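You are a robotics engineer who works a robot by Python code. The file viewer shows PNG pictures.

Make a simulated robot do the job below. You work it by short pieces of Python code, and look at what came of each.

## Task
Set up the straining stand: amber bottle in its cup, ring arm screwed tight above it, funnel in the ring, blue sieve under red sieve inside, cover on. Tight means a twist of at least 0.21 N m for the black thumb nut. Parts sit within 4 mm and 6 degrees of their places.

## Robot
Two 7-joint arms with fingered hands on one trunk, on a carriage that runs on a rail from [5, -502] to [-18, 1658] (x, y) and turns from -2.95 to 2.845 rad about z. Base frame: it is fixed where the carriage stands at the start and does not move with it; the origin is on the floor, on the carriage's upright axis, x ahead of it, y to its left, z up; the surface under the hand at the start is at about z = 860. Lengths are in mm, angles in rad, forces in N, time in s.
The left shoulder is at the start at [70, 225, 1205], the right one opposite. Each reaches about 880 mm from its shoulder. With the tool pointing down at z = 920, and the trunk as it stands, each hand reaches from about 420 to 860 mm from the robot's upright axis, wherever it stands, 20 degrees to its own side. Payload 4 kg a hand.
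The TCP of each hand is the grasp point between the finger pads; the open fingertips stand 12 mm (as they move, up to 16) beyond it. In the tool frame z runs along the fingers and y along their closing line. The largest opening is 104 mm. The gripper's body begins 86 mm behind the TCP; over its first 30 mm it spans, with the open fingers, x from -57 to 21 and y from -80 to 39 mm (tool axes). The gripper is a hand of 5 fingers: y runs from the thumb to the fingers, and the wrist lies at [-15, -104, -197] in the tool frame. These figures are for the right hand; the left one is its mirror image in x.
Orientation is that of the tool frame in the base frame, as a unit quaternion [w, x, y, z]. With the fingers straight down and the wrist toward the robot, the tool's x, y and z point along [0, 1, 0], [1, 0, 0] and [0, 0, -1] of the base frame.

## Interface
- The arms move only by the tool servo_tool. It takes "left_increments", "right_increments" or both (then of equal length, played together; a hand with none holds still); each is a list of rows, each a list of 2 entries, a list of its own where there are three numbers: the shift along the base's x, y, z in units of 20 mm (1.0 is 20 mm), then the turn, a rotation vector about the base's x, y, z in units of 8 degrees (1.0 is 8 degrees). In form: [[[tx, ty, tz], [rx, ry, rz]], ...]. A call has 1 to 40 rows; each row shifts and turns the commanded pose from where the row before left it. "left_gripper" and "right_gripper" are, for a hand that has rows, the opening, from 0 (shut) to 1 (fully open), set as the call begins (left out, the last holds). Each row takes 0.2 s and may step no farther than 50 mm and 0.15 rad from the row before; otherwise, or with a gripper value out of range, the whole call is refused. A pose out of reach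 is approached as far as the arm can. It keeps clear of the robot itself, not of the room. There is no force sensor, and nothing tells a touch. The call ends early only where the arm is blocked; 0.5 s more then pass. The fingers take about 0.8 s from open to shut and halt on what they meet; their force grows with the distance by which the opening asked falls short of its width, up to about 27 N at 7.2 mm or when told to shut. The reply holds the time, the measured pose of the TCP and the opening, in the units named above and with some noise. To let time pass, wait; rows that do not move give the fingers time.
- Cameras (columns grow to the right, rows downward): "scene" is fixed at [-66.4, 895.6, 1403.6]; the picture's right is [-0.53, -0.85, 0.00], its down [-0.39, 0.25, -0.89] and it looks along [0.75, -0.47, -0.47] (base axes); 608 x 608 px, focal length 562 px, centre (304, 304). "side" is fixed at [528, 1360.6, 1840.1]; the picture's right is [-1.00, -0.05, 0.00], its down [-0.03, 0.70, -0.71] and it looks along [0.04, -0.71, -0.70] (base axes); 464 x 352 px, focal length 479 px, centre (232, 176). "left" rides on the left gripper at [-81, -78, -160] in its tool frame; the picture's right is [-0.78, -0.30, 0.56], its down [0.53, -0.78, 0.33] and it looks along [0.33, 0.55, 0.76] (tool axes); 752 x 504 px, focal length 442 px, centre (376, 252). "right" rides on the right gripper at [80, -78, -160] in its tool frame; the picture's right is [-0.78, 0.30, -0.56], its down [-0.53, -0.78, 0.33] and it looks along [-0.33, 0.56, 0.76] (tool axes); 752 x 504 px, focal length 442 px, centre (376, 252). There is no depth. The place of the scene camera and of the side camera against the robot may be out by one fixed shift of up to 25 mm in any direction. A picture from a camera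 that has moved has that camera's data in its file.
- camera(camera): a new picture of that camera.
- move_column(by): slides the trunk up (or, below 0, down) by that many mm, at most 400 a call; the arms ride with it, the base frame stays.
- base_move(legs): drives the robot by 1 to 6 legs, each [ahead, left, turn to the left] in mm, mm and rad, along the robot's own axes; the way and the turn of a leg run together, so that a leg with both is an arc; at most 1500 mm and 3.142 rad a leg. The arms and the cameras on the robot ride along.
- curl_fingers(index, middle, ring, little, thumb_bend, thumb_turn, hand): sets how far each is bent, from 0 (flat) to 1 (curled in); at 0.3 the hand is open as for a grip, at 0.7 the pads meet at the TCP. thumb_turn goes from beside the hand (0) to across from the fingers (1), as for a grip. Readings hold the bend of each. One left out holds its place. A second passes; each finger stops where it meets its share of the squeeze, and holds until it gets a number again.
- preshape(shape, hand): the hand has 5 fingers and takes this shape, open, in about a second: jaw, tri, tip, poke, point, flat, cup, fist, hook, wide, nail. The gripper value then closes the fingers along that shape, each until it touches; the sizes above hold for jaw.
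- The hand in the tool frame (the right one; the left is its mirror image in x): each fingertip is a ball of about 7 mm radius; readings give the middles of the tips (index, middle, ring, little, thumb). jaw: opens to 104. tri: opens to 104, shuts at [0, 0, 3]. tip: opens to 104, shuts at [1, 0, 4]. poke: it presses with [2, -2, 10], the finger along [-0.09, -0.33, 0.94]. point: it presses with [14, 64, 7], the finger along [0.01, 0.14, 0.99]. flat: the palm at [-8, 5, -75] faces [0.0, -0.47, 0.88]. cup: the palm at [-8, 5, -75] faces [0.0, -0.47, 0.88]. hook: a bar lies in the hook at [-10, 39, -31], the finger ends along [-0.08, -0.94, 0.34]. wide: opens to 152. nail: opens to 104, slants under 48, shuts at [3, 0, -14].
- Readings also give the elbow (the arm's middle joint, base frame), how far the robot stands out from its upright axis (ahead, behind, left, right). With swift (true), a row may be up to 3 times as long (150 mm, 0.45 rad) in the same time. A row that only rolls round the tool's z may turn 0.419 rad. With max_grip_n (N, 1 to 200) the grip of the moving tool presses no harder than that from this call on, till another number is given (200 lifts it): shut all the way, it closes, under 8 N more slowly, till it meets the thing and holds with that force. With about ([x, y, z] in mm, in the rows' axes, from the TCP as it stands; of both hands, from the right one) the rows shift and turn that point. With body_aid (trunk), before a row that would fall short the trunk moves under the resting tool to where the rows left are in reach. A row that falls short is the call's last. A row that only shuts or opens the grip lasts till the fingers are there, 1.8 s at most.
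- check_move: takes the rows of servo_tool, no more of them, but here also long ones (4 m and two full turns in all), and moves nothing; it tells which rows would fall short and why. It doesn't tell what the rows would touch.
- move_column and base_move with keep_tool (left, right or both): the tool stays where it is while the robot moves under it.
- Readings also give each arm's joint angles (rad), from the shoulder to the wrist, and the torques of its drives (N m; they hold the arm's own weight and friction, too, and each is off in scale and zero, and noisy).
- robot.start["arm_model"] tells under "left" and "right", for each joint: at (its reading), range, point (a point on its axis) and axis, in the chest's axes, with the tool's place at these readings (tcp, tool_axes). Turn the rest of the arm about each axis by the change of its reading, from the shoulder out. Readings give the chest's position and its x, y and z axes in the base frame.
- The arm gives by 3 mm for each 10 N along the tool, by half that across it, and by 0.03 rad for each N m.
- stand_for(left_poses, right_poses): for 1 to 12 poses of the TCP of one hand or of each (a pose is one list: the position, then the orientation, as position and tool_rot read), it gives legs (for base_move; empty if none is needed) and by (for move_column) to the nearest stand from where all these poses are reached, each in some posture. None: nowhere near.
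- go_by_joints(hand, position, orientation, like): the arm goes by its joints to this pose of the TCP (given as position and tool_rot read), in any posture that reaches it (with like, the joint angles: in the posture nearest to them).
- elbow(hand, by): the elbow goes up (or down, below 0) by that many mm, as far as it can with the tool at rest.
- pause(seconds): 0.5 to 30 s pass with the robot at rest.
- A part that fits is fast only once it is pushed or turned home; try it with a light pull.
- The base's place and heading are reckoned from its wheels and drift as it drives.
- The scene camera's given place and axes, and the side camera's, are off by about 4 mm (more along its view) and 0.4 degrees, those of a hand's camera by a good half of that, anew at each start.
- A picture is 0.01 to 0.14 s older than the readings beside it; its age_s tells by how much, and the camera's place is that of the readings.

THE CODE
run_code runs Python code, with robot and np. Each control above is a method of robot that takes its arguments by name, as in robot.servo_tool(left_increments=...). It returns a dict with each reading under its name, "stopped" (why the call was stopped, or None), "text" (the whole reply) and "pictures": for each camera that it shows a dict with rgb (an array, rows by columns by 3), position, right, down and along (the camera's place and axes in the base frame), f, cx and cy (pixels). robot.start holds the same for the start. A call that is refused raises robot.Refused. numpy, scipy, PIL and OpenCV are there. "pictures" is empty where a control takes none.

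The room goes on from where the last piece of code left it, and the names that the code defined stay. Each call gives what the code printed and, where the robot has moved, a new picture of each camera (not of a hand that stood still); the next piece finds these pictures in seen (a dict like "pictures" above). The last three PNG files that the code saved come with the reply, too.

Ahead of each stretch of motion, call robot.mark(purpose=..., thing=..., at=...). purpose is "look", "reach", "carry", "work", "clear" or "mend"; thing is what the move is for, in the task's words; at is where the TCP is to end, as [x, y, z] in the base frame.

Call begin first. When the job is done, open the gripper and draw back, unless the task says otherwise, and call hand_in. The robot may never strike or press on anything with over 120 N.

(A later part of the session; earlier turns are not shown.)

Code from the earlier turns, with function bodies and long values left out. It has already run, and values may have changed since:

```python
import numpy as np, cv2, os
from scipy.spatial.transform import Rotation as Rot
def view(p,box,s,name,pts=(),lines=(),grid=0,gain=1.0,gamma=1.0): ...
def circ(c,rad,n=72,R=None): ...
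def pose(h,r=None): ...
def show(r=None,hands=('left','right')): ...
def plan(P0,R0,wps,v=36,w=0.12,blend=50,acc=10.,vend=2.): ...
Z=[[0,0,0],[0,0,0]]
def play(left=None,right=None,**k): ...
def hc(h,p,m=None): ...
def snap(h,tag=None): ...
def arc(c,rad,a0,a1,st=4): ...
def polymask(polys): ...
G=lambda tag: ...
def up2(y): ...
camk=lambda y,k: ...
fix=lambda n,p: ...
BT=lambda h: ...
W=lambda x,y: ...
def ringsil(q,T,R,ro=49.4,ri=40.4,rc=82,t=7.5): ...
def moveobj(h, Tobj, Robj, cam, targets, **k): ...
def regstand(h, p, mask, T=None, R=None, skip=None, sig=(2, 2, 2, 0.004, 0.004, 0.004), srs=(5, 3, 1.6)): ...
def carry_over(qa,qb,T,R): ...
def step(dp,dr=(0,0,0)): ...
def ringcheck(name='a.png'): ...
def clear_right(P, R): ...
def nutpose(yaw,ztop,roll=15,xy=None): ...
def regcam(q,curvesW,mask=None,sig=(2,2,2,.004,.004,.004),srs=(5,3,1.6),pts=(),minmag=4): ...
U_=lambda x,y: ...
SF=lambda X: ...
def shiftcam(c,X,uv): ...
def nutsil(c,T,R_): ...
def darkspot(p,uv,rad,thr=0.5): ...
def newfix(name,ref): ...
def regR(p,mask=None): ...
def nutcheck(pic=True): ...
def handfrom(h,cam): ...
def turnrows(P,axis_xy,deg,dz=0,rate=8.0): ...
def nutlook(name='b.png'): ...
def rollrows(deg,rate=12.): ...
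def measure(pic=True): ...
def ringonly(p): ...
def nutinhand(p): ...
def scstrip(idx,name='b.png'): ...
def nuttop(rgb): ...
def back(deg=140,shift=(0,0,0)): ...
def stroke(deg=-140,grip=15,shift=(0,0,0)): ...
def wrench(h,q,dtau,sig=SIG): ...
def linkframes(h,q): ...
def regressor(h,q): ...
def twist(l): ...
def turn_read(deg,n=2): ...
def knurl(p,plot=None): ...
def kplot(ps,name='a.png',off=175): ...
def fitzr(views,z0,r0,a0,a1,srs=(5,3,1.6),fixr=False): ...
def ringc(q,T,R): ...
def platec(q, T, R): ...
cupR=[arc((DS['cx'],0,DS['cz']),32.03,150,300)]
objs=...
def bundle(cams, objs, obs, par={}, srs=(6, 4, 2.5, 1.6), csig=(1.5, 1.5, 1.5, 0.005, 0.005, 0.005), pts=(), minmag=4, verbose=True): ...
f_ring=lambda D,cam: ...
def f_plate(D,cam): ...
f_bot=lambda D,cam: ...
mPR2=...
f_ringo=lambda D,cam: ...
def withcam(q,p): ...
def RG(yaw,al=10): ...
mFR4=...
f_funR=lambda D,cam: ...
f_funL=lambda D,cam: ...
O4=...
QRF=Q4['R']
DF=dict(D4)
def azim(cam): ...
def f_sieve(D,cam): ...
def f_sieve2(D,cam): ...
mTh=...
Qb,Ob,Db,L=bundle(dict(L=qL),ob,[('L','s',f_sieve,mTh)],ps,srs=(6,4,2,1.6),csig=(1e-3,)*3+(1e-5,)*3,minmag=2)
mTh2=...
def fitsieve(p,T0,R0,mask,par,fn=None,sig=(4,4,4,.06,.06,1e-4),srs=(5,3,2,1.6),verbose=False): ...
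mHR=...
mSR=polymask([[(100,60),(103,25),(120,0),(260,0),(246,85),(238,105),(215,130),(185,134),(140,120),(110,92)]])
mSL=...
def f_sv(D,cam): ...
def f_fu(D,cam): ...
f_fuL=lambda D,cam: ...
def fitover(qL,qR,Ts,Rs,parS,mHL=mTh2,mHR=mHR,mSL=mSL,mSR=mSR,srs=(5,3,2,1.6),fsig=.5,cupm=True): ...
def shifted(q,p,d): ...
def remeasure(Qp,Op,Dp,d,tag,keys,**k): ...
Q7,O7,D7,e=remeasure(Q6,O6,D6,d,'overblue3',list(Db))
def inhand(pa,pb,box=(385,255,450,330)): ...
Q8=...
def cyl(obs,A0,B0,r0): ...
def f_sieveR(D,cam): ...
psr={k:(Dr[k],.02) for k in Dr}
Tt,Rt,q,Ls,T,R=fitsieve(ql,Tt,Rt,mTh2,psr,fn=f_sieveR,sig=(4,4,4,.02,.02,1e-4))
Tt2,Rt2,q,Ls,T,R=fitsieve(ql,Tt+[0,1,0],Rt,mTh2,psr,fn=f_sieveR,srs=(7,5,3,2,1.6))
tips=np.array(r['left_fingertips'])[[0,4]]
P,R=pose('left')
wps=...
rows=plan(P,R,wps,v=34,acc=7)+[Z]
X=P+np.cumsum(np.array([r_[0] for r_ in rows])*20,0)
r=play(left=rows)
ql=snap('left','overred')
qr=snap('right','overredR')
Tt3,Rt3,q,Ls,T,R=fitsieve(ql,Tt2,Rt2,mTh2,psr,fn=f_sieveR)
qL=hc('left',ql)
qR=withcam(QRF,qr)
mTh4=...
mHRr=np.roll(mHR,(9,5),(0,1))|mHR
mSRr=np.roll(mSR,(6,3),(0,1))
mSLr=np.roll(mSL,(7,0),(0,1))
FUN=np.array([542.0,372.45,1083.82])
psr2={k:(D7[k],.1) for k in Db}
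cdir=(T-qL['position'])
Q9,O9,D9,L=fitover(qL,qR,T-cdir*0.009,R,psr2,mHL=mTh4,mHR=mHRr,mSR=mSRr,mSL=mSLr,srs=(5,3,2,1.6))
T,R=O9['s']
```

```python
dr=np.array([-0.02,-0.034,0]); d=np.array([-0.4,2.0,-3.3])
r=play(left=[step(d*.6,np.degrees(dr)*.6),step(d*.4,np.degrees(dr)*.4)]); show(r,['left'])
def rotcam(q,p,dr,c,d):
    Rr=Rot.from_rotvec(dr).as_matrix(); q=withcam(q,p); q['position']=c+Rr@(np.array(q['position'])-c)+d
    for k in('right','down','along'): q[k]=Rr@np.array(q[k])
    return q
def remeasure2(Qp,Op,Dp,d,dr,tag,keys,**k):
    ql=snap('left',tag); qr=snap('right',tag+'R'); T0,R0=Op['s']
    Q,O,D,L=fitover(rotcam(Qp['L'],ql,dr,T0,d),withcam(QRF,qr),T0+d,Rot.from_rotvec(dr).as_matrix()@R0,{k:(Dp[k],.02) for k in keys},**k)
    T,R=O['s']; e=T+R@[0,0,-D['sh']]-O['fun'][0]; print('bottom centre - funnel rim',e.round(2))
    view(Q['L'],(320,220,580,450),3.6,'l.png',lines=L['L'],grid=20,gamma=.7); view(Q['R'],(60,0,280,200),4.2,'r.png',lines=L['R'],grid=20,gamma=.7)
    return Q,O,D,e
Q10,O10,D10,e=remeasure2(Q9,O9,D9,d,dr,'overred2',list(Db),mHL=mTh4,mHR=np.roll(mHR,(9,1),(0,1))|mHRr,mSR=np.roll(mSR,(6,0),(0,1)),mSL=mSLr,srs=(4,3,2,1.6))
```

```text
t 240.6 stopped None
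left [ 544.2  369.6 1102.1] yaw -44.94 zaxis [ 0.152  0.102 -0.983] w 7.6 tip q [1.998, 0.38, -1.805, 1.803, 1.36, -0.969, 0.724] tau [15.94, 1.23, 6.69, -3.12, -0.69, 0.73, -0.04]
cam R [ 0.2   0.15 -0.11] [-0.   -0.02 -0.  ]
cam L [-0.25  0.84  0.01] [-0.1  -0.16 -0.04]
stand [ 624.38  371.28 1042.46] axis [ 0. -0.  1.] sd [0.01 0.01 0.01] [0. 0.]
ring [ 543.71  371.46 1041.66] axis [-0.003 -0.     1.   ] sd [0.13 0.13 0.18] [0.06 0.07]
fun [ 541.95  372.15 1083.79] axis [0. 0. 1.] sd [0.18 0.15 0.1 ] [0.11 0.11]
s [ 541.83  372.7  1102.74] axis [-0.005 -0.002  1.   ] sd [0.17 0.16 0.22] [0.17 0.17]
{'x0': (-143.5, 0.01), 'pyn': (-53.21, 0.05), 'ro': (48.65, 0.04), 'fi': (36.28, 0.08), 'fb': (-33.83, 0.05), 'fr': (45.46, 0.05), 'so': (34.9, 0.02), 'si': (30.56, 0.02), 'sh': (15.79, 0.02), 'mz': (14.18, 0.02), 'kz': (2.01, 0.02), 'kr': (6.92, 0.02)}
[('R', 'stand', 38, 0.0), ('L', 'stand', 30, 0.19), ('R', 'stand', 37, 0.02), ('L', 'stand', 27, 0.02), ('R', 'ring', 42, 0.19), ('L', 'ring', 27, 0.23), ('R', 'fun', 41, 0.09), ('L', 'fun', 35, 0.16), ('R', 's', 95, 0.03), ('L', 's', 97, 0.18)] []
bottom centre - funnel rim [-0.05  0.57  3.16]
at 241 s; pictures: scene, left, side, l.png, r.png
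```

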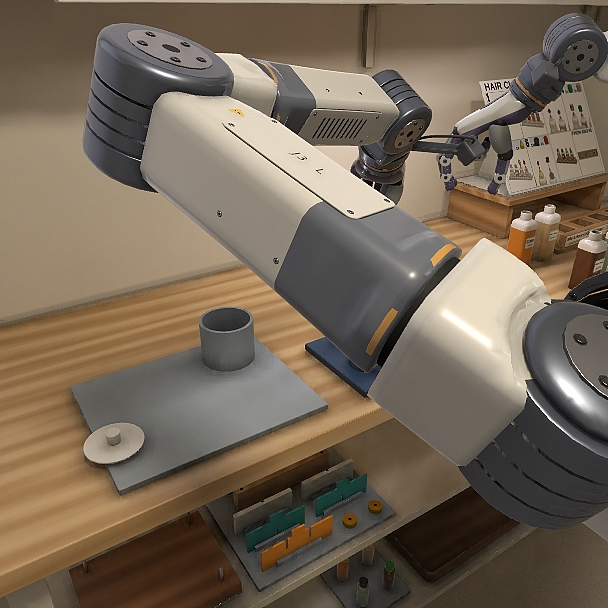

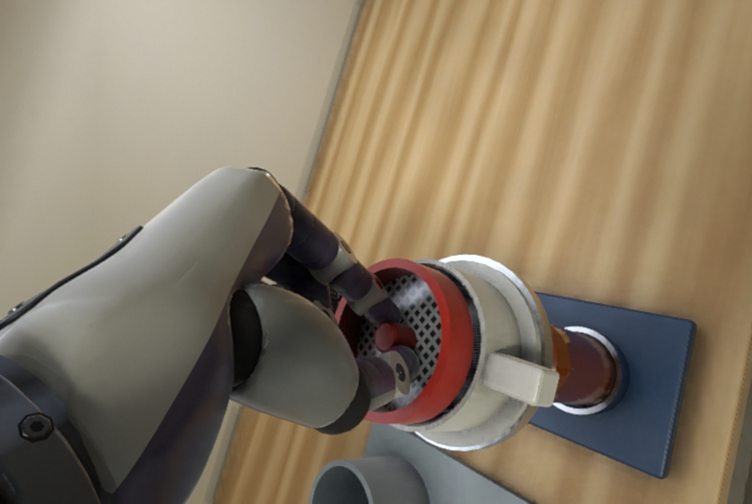

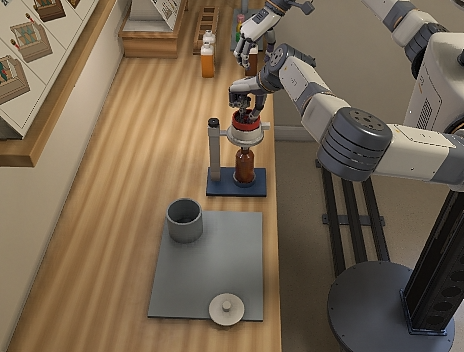

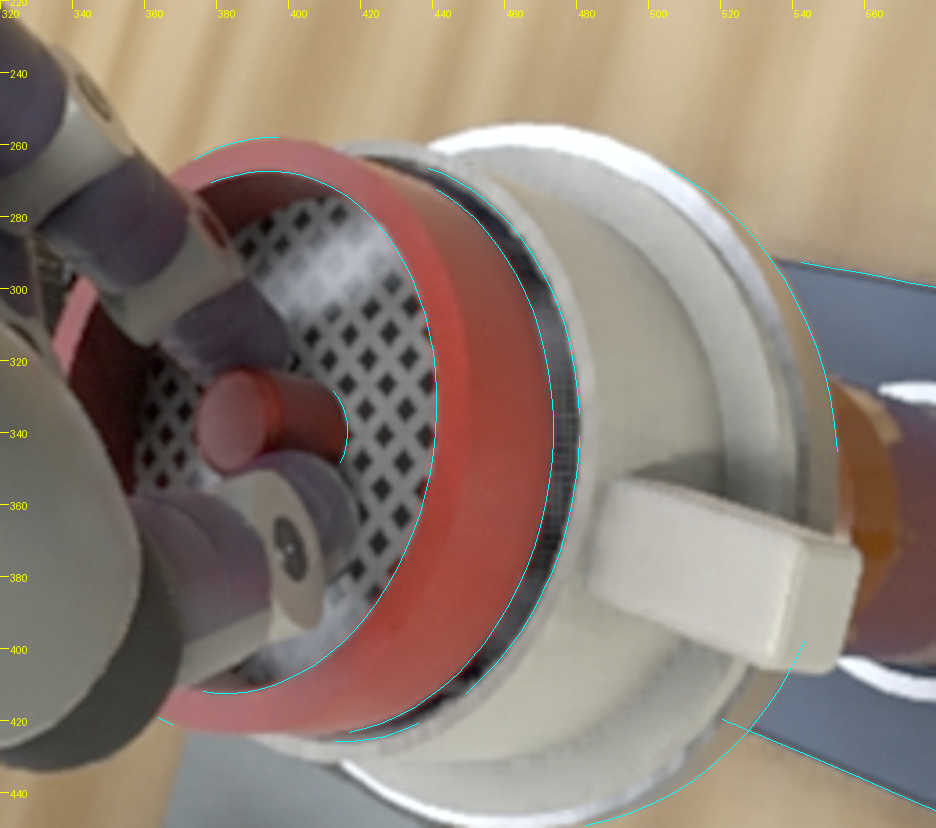

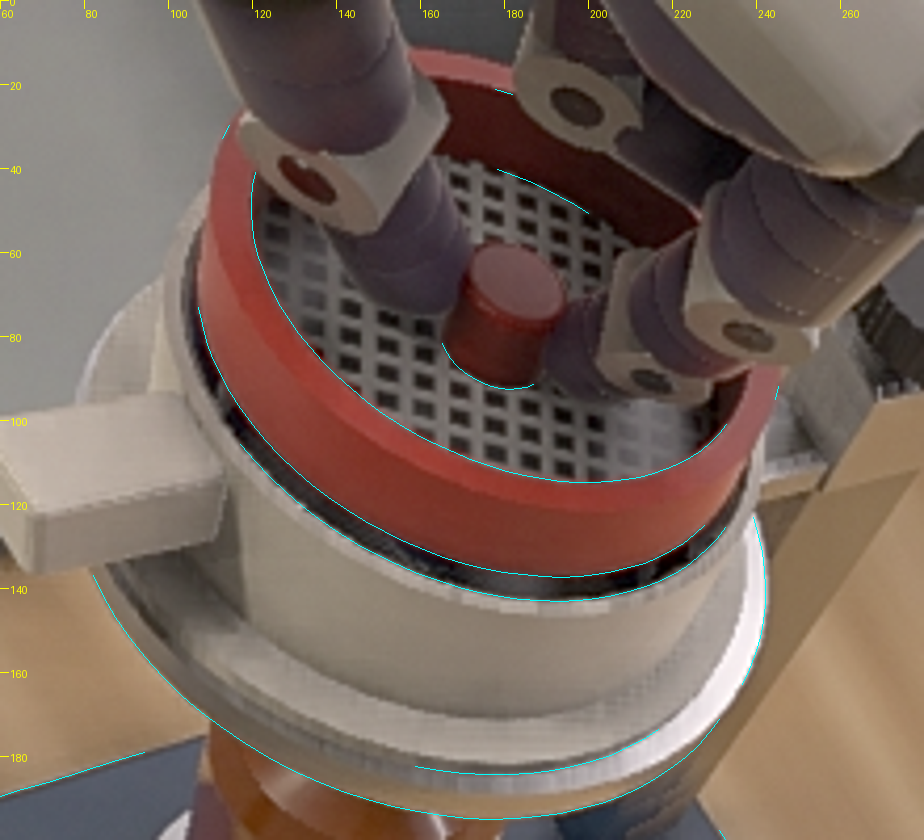

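```python
r=play(left=[step([-0.1,-0.6,-2],[0,0,0]),step([0,0,-2.8],[0,0,0]),step([0,0,-2.8],[0,0,0])])
ql=snap('left'); s_,c_=inhand(G('overred2'),ql,box=(385,258,450,335)); print(s_,c_)
if max(abs(s_[0]),abs(s_[1]))<=2:
    r=play(left=[step([0,0,z],[0,0,0]) for z in (-4,-6,-5.5,-3.3,-1.7)])
show(r,['left']); print(r['left_fingertips'])
ql=snap('left','inred'); qr=snap('right','inredR'); qd=snap('side')
view(ql,(300,220,560,450),3.6,'l.png',grid=20,gamma=.7); view(withcam(Q10['R'],qr),(60,0,280,200),4.2,'r.png',grid=20,gamma=.7,lines=[circ(FUN+[-.3,-.5,-9.2],30.6),circ(FUN+[-.3,-.5,-11.2],7)])
```

```text
(np.int64(0), np.int64(0)) 0.99
t 243.1 stopped None
left [ 542.2  368.4 1077. ] yaw -44.94 zaxis [ 0.152  0.102 -0.983] w 7.8 tip q [1.967, 0.372, -1.845, 1.82, 1.29, -0.934, 0.778] tau [14.98, -0.33, 5.57, -2.19, -0.18, 0.31, -0.05]
[[-1.5, 7.8, 4.4], [9.1, -3.4, -57.4], [24.6, -5.1, -64.3], [37.2, -6.0, -69.1], [-0.1, -17.0, 3.1]]
at 243 s; pictures: scene, left, side, l.png, r.png
```

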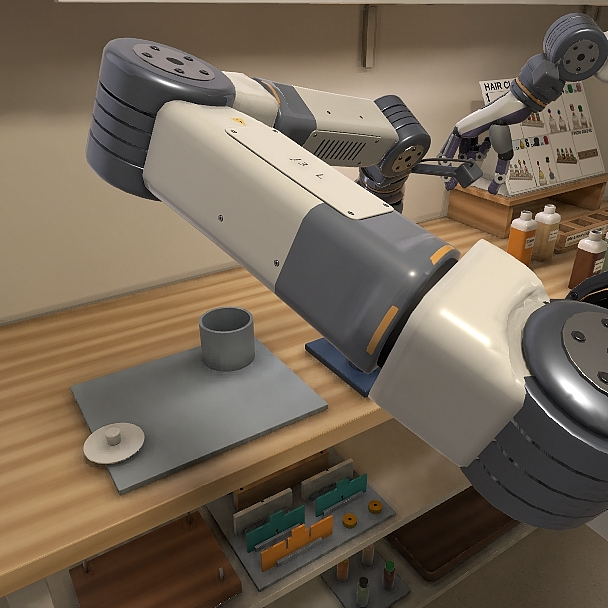

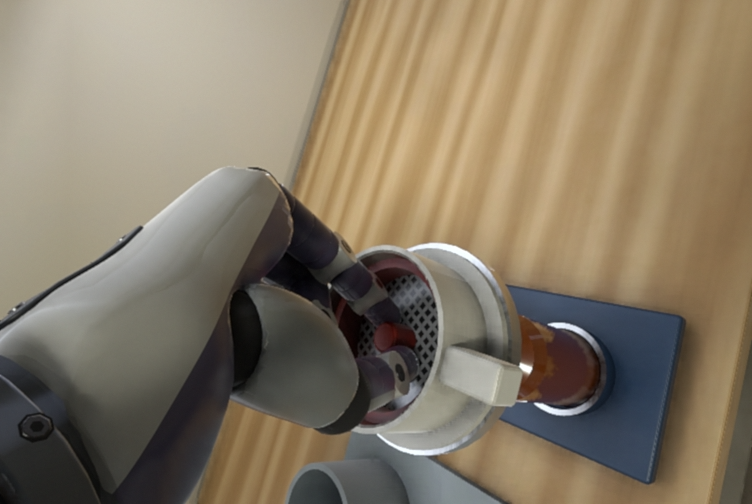

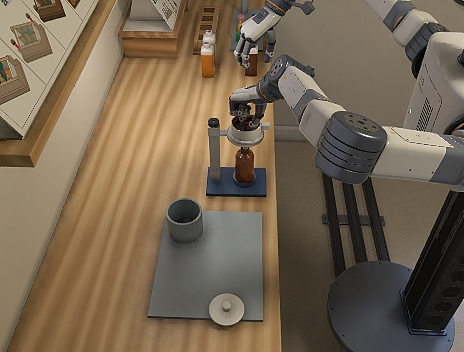

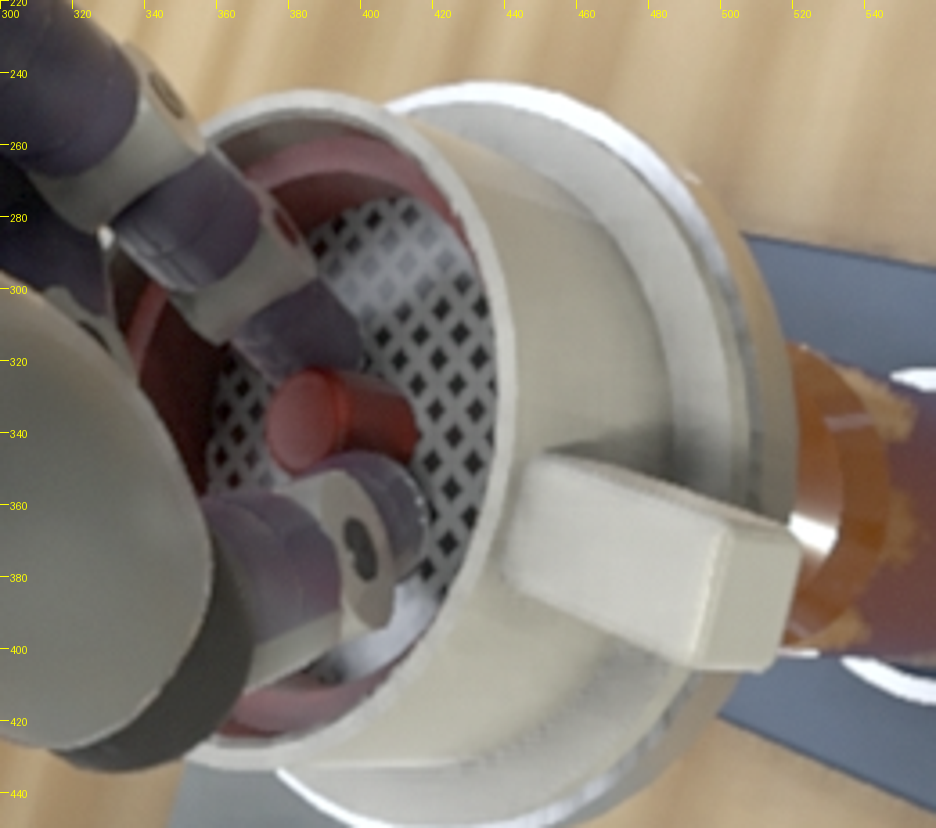

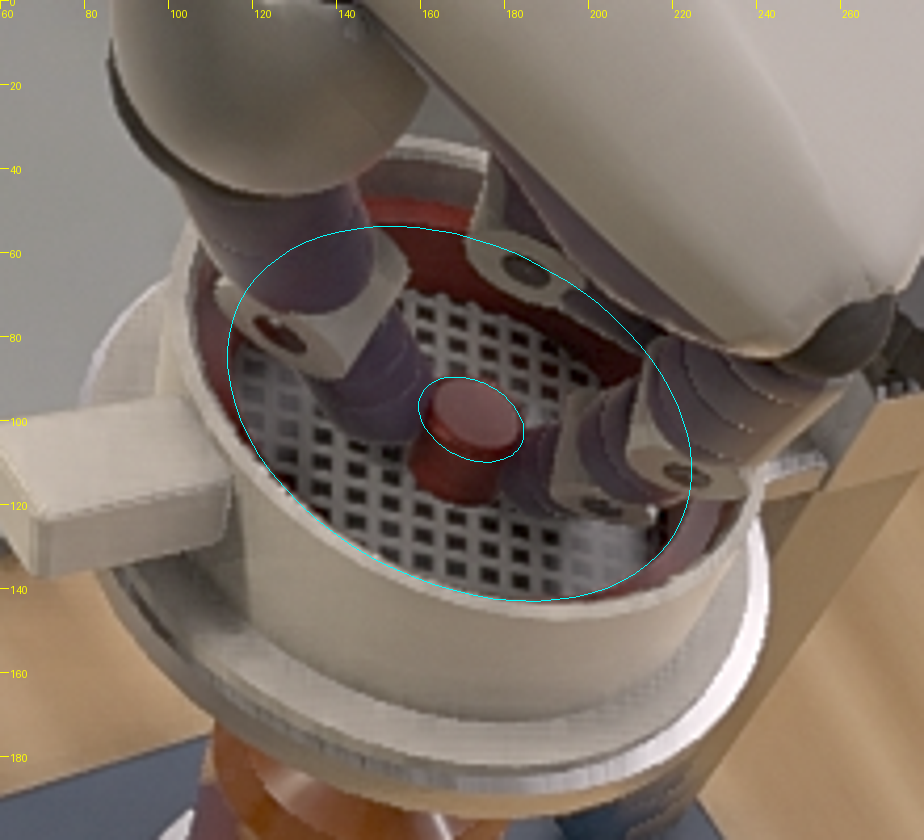

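```python
robot.mark(purpose='clear',thing='red sieve',at=[542.5,369,1110])
r=play(left=[step([0,0,1.2],[0,0,0]),step([0,0,1.0],[0,0,0])],left_gripper=0.205); show(r,['left']); print(r['left_fingertips'])
ql=snap('left','relred'); qr=snap('right','relredR')
view(ql,(300,220,560,450),3.6,'l.png',grid=20,gamma=.7); view(withcam(Q10['R'],qr),(60,0,280,200),4.2,'r.png',grid=20,gamma=.7,lines=[circ(FUN+[-.3,-.5,-9.2],30.6),circ(FUN+[-.3,-.5,-11.2],7)])
P,R=pose('left')
for yw in (-15,0,15,30):
    wps=[dict(p=P+[0,0,60],R=R),dict(p=[570.6,783,960],R=RG(yw,0)),dict(p=[570.6,783,888],R=RG(yw,0)),dict(p=[560,600,1130],R=RG(-20,0)),dict(p=[543,371,1140],R=RG(-45,0)),dict(p=[543,371,1095],R=RG(-45,0))]
    rows=[];Pp,Rp=P,R
    for w_ in wps:
        rows.append([((np.array(w_['p'])-Pp)/20).tolist(),(Rot.from_matrix(w_['R']@Rp.T).as_rotvec()/np.radians(8)).tolist()]); Pp,Rp=np.array(w_['p'],float),w_['R']
    print(yw,robot.check_move(left_increments=rows)['text'][:120])
```

```text
t 244.0 stopped None
left [ 542.2  369.3 1076.8] yaw -44.94 zaxis [ 0.152  0.102 -0.983] w 26.2 tip q [1.969, 0.372, -1.843, 1.822, 1.293, -0.935, 0.777] tau [16.55, 1.1, 6.79, -2.12, -0.66, 0.62, 0.02]
[[-0.2, 17.7, 3.9], [8.8, -4.3, -52.8], [26.1, -5.7, -62.7], [36.8, -7.1, -67.1], [0.2, -22.8, 3.7]]
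-15 every row is in reach
left fingertips at the last pose, as now bent (base frame): [[557.0, 358.0, 1091.0], [547.0, 380.0
0 every row is in reach
left fingertips at the last pose, as now bent (base frame): [[557.0, 358.0, 1091.0], [547.0, 380.0
15 every row is in reach
left fingertips at the last pose, as now bent (base frame): [[557.0, 358.0, 1091.0], [547.0, 380.0
30 every row is in reach
left fingertips at the last pose, as now bent (base frame): [[557.0, 358.0, 1091.0], [547.0, 380.0
at 244 s; pictures: scene, left, side, l.png, r.png
```

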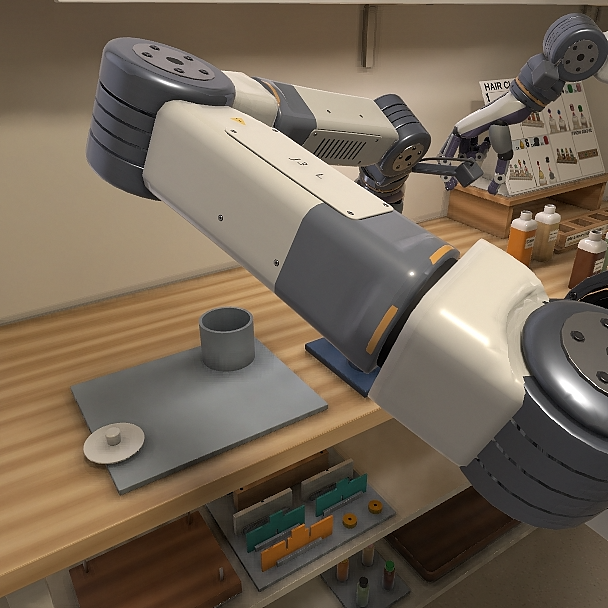

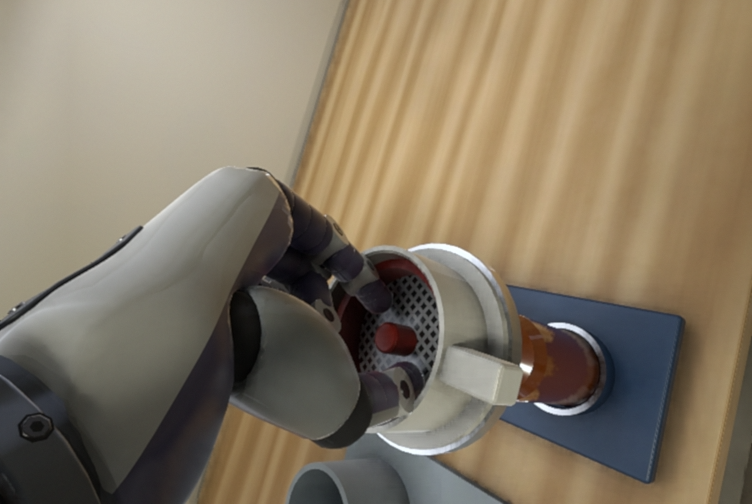

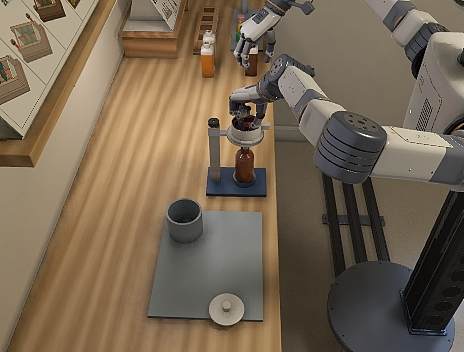

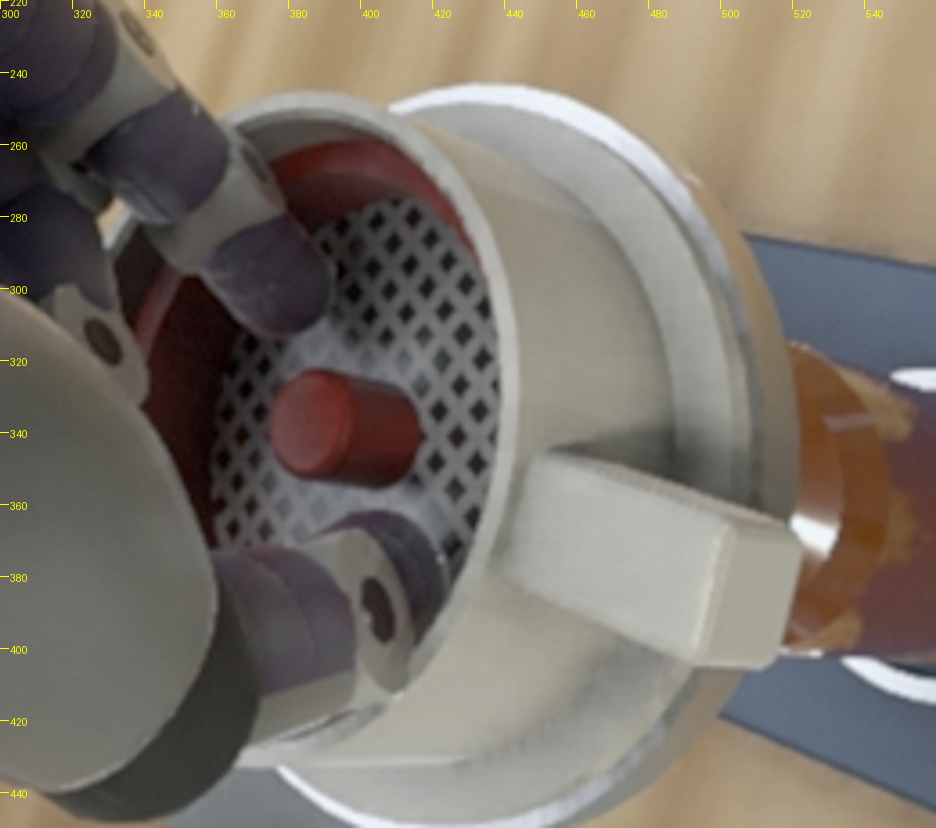

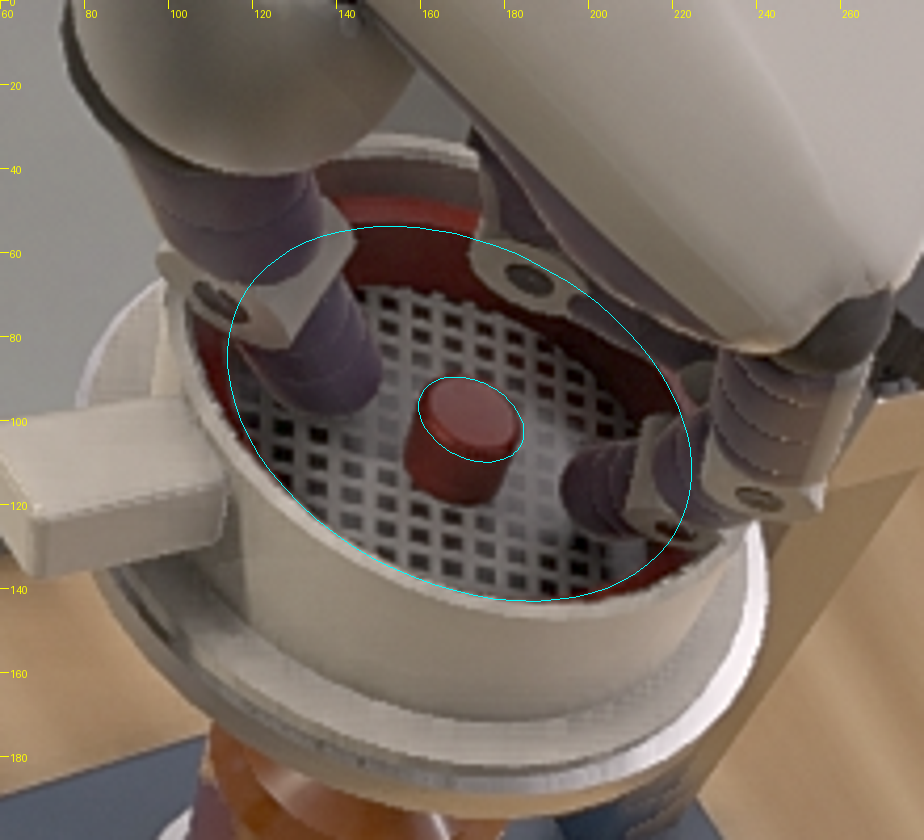

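```python
P,R=pose('left')
wps=[dict(p=P+[0,0,10],R=R,v=7,b=0),dict(p=P+[0,0,68],R=R,b=32,v=24),dict(p=[550,520,1125],R=RG(-28),b=70),dict(p=[569,770,1030],R=RG(-5),b=80),dict(p=[570.6,783.5,930],R=RG(-5),v=24)]
rows=plan(P,R,wps,v=40,acc=8)+[Z]; X=P+np.cumsum(np.array([r_[0] for r_ in rows])*20,0); print(X.round(0)[:10])
rr=robot.check_move(left_increments=rows+[step([0,0,-40],[0,0,0])]); print(rr['text'][:100])
if 'every row' in rr['text']:
    robot.mark(purpose='reach',thing='cover',at=[570.6,783.5,891])
    r=play(left=rows); show(r,['left']); print(r['left_fingertips'])
    ql=snap('left','precover'); view(ql,(340,235,570,450),4,'l.png',grid=20,gamma=1)
    qr=snap('right','redinR'); view(withcam(Q10['R'],qr),(60,0,280,200),4.2,'r.png',grid=20,gamma=.7,lines=[circ(FUN+[-.7,-.8,0],35.6),circ(FUN+[-.3,-.5,-9.2],30.6),circ(FUN+[-.3,-.5,-11.2],7)])
    qs=snap('scene'); view(qs,(70,405,160,480),10,'s.png')
```

```text
[[ 542.  369. 1082.]
 [ 542.  369. 1089.]
 [ 542.  369. 1103.]
 [ 542.  370. 1123.]
 [ 543.  385. 1140.]
 [ 545.  415. 1139.]
 [ 546.  452. 1134.]
 [ 549.  491. 1127.]
 [ 551.  529. 1118.]
 [ 554.  567. 1107.]]
every row is in reach
left fingertips at the last pose, as now bent (base frame): [[590.0, 782.0, 88
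t 248.7 stopped None
left [570.5 783.2 929.3] yaw -5.29 zaxis [ 0.015  0.173 -0.985] w 21.8 tip q [1.801, 1.168, -2.112, 1.834, 0.946, -0.824, 0.826] tau [12.17, -3.01, 6.86, -0.16, -0.63, 0.46, 0.06]
[[-0.2, 17.7, 3.9], [9.9, -4.3, -47.4], [24.2, -6.8, -56.1], [35.9, -7.8, -61.7], [-0.4, -17.8, 2.9]]
at 249 s; pictures: scene, left, side, l.png, r.png, s.png
```

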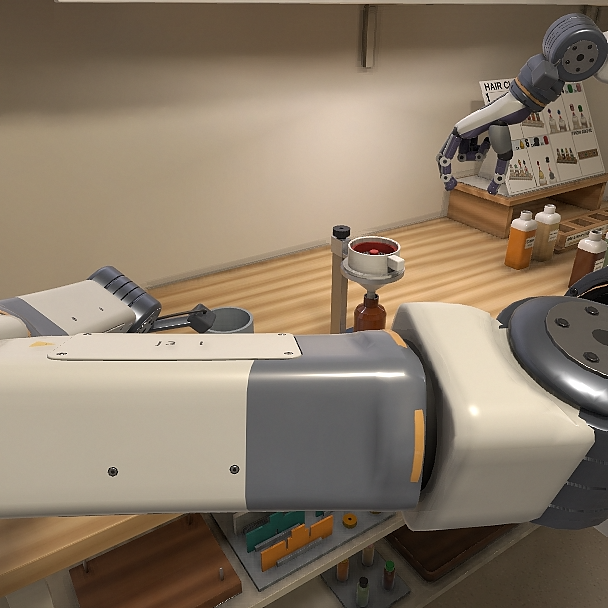

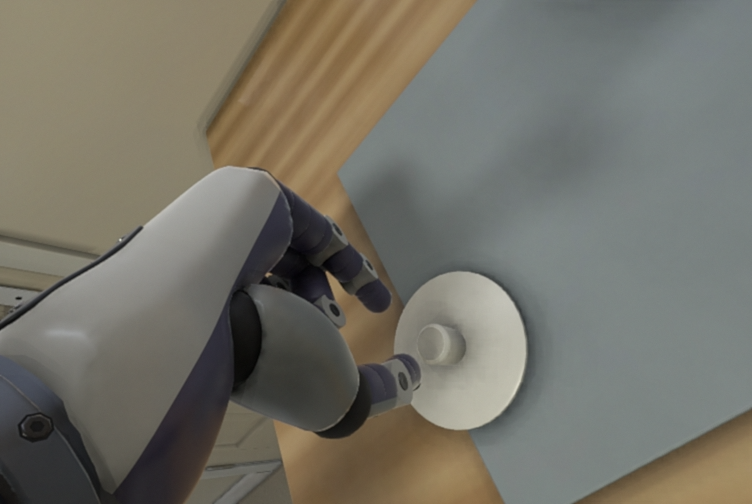

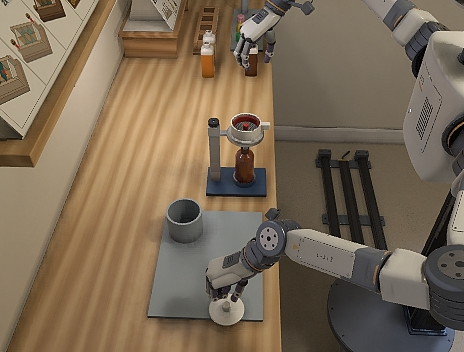

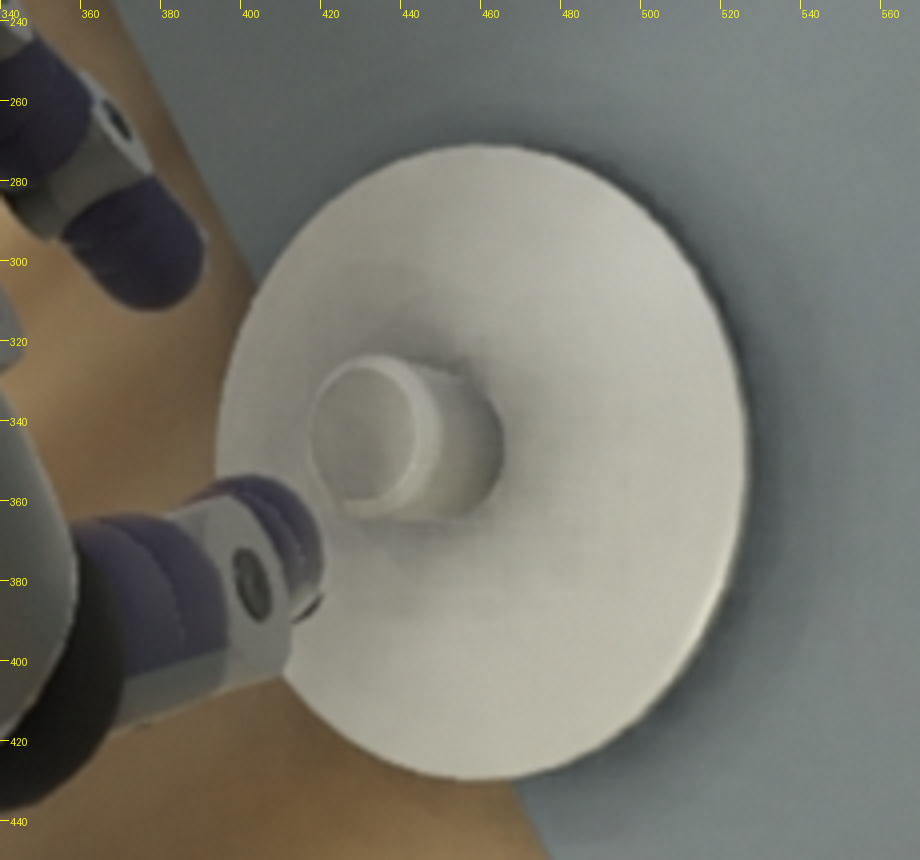

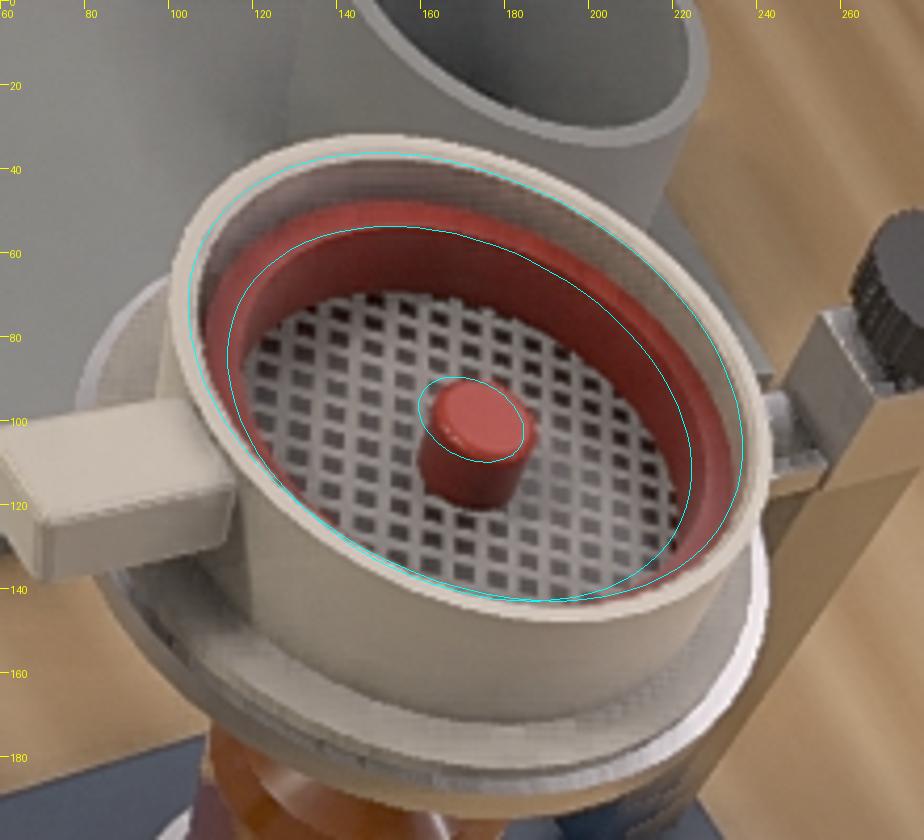

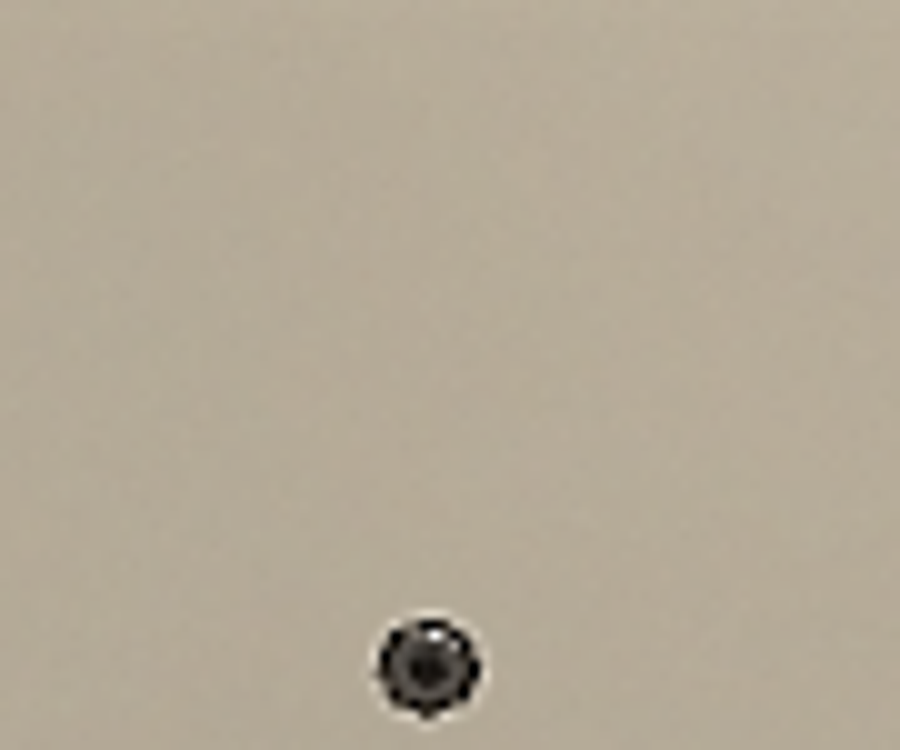

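```python
obf=dict(stand=objs['stand'],ring=(O4['ring'][0],O4['ring'][1],(.2,.2,.2,.001,.001,1e-4)),fun=(FUN+[-.5,-2,0],np.eye(3),(2,2,.05,.02,.02,1e-4)),s=(FUN+[-.5,-2,-9.2],np.eye(3),(1,1,2,.02,.02,1e-4)))
obsx=[('R','stand',f_plate,mPR2|mFR4),('R','stand',lambda D,c:cupR,None),('R','ring',f_ringo,mFR4),('R','fun',lambda D,c:[arc((0,0,0),D['fi'],0,360),arc((0,0,-33.8),45.5,azim(c)-20,azim(c)+50)],None),
      ('R','s',lambda D,c:[arc((0,0,0),34.9,azim(c)+115,azim(c)+245),arc((0,0,-14.2),30.6,azim(c)+120,azim(c)+240),arc((0,0,-14.2),7,azim(c)-60,azim(c)+60,10),arc((0,0,-2),6.9,azim(c)+100,azim(c)+260,10)],None)]
Qx,Ox,Dx,L=bundle(dict(R=withcam(Q8['R'],qr)),obf,obsx,dict(fi=(35.56,.05),x0=(-143.5,.01),pyn=(DF['pyn'],.05),ro=(DF['ro'],.05)),srs=(3,2,1.6),csig=(.3,.3,.3,.001,.001,.001),minmag=2)
view(Qx['R'],(70,15,260,205),4.6,'r.png',lines=L['R'],grid=20,gamma=.6)
qL=hc('left',ql); Ph,Rh=handfrom('left',qL); print(Ph)
def f_cov(D,cam):
    a=azim(cam)
    return [arc((0,0,0),D['cr'],a+95,a+265),arc((0,0,-D['ct']),D['cr'],a-70,a+70),arc((0,0,0),D['kr'],a-70,a+70,10),arc((0,0,D['kh']),D['kr']-.3,a+100,a+260,10)]
pc=dict(cr=(40.,.05),ct=(2.5,1),kr=(9.8,.5),kh=(17.4,1.5))
Qc,Oc,Dc,L=bundle(dict(L=qL),dict(c=(np.array([570.6,783.5,876.]),np.eye(3),(5,5,5,.003,.003,1e-4))),[('L','c',f_cov,mTh)],pc,srs=(6,4,2,1.6),csig=(1e-3,)*3+(1e-5,)*3,minmag=2)
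view(Qc['L'],(370,255,550,440),5,'l.png',lines=L['L'],grid=20)
```

```text
cam R [-0.13 -0.03  0.66] [-0.03  0.02  0.01]
stand [ 624.38  371.28 1042.45] axis [ 0. -0.  1.] sd [0.01 0.01 0.01] [0. 0.]
ring [ 543.76  371.41 1041.7 ] axis [-0.003  0.     1.   ] sd [0.15 0.21 0.2 ] [0.06 0.06]
fun [ 541.95  370.78 1083.81] axis [-0.002 -0.005  1.   ] sd [0.17 0.19 0.05] [0.19 0.19]
s [ 541.85  369.81 1077.28] axis [0.003 0.007 1.   ] sd [0.4  0.41 0.71] [0.32 0.35]
{'fi': (35.61, 0.06), 'x0': (-143.5, 0.01), 'pyn': (-53.21, 0.05), 'ro': (48.75, 0.13)}
[('R', 'stand', 38, 0.11), ('R', 'stand', 37, 0.01), ('R', 'ring', 42, 0.19), ('R', 'fun', 107, 0.15), ('R', 's', 90, 0.15)] []
[572.579 782.436 929.479]
cam L [-0. -0. -0.] [ 0. -0. -0.]
c [570.8  783.84 877.24] axis [0.001 0.001 1.   ] sd [0.23 0.27 0.41] [0.16 0.16]
{'cr': (40.0, 0.05), 'ct': (0.77, 0.47), 'kr': (8.65, 0.14), 'kh': (18.05, 0.39)}
[('L', 'c', 94, 0.02)] []
at 249 s; pictures: r.png, l.png
```

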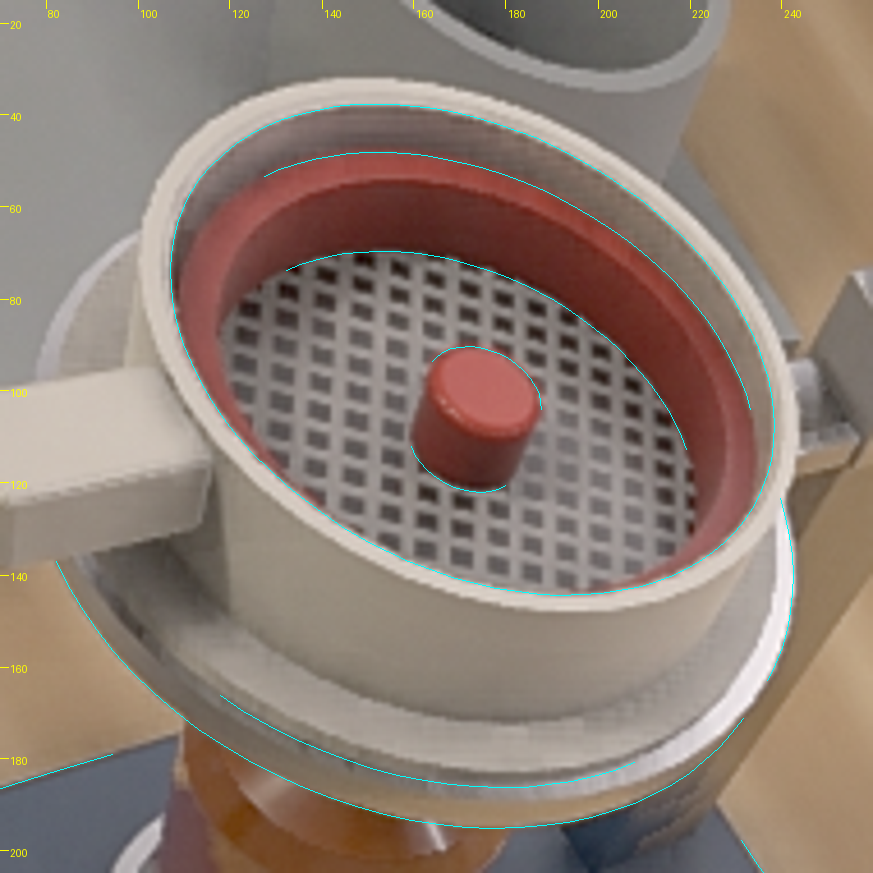

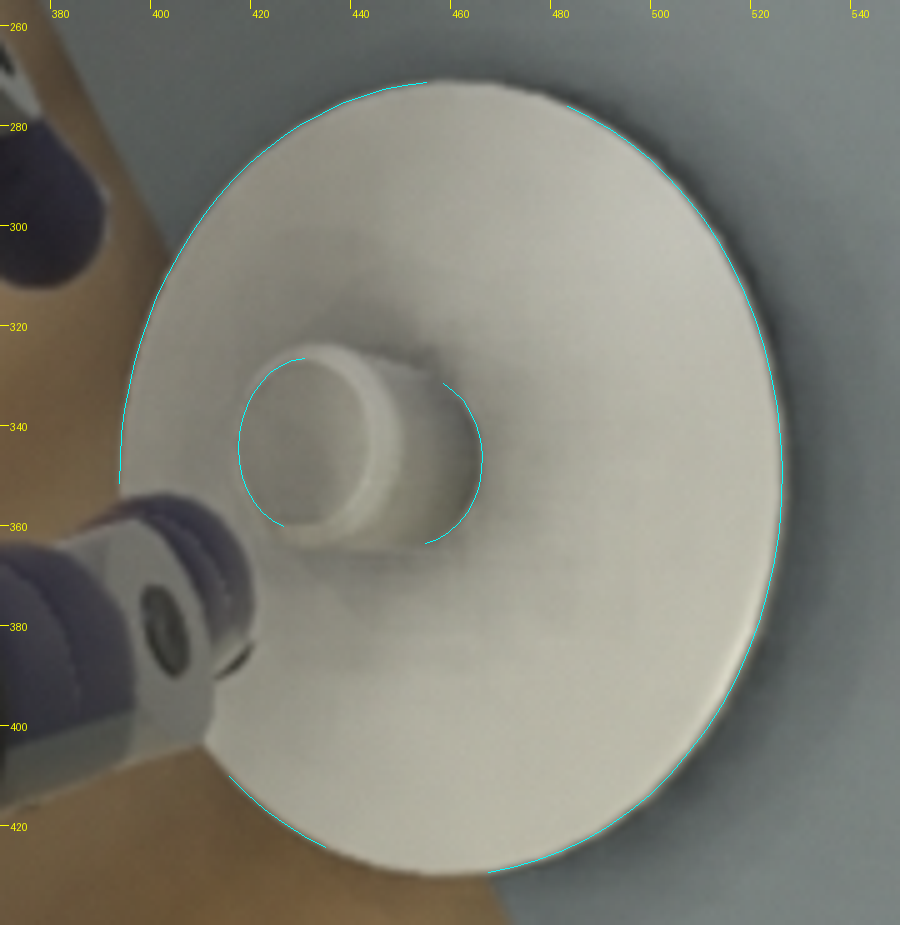

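```python
FUN2=Ox['fun'][0]+[0.6,0.7,0]; QRF2=Qx['R']
P,R=pose('left')
rows=plan(P,R,[dict(p=P+[-1.2,0.8,-12],R=R,b=6),dict(p=P+[-1.2,0.8,-37.6],R=R)],v=12,acc=5,vend=1.5)
r=play(left=rows,left_gripper=0.32); show(r,['left']); print(r['left_fingertips'])
ql=snap('left','atcover'); q=hc('left',ql); Ph,Rh=handfrom('left',q); print(Ph)
pcv={k:(Dc[k],.02) for k in Dc}
mTh5=polymask([[(250,170),(300,180),(345,215),(385,270),(393,295),(385,312),(365,312),(366,368),(405,360),(425,375),(428,400),(415,422),(340,455),(250,440)]])
Tt,Rt,q,Ls,T,R=fitsieve(ql,Rh.T@(Oc['c'][0]-Ph),Rh.T,mTh5,pcv,fn=f_cov,sig=(4,4,4,.003,.003,1e-4),srs=(7,4,2,1.6)); print(Tt.round(2),Rt[:,2].round(3))
tips=np.array(r['left_fingertips'])[[0,4]]; print('tips in cover',((tips-Tt)@Rt).round(1), 'mid',((tips.mean(0)-Tt)@Rt).round(1))
view(q,(280,210,520,450),3.8,'l.png',lines=Ls,pts=[Ph+Rh@t for t in tips],grid=20)
```

```text
t 250.1 stopped None
left [571.5 785.1 890.8] yaw -5.29 zaxis [ 0.015  0.173 -0.985] w 31.6 tip q [1.705, 1.147, -2.112, 1.799, 0.852, -0.763, 0.899] tau [12.47, -1.7, 6.83, -0.19, -0.56, 0.49, 0.04]
[[0.2, 23.6, 4.3], [9.9, -4.3, -47.4], [24.2, -6.8, -56.1], [35.9, -7.8, -61.7], [0.1, -24.4, 3.4]]
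[570.598 783.717 891.838]
[-2.76 -1.02 13.24] [ 0.177  0.011 -0.984]
tips in cover [[ 24.5  -0.9   9.6]
 [-23.3   3.3   9.9]] mid [0.6 1.2 9.8]
at 250 s; pictures: scene, left, side, l.png
```

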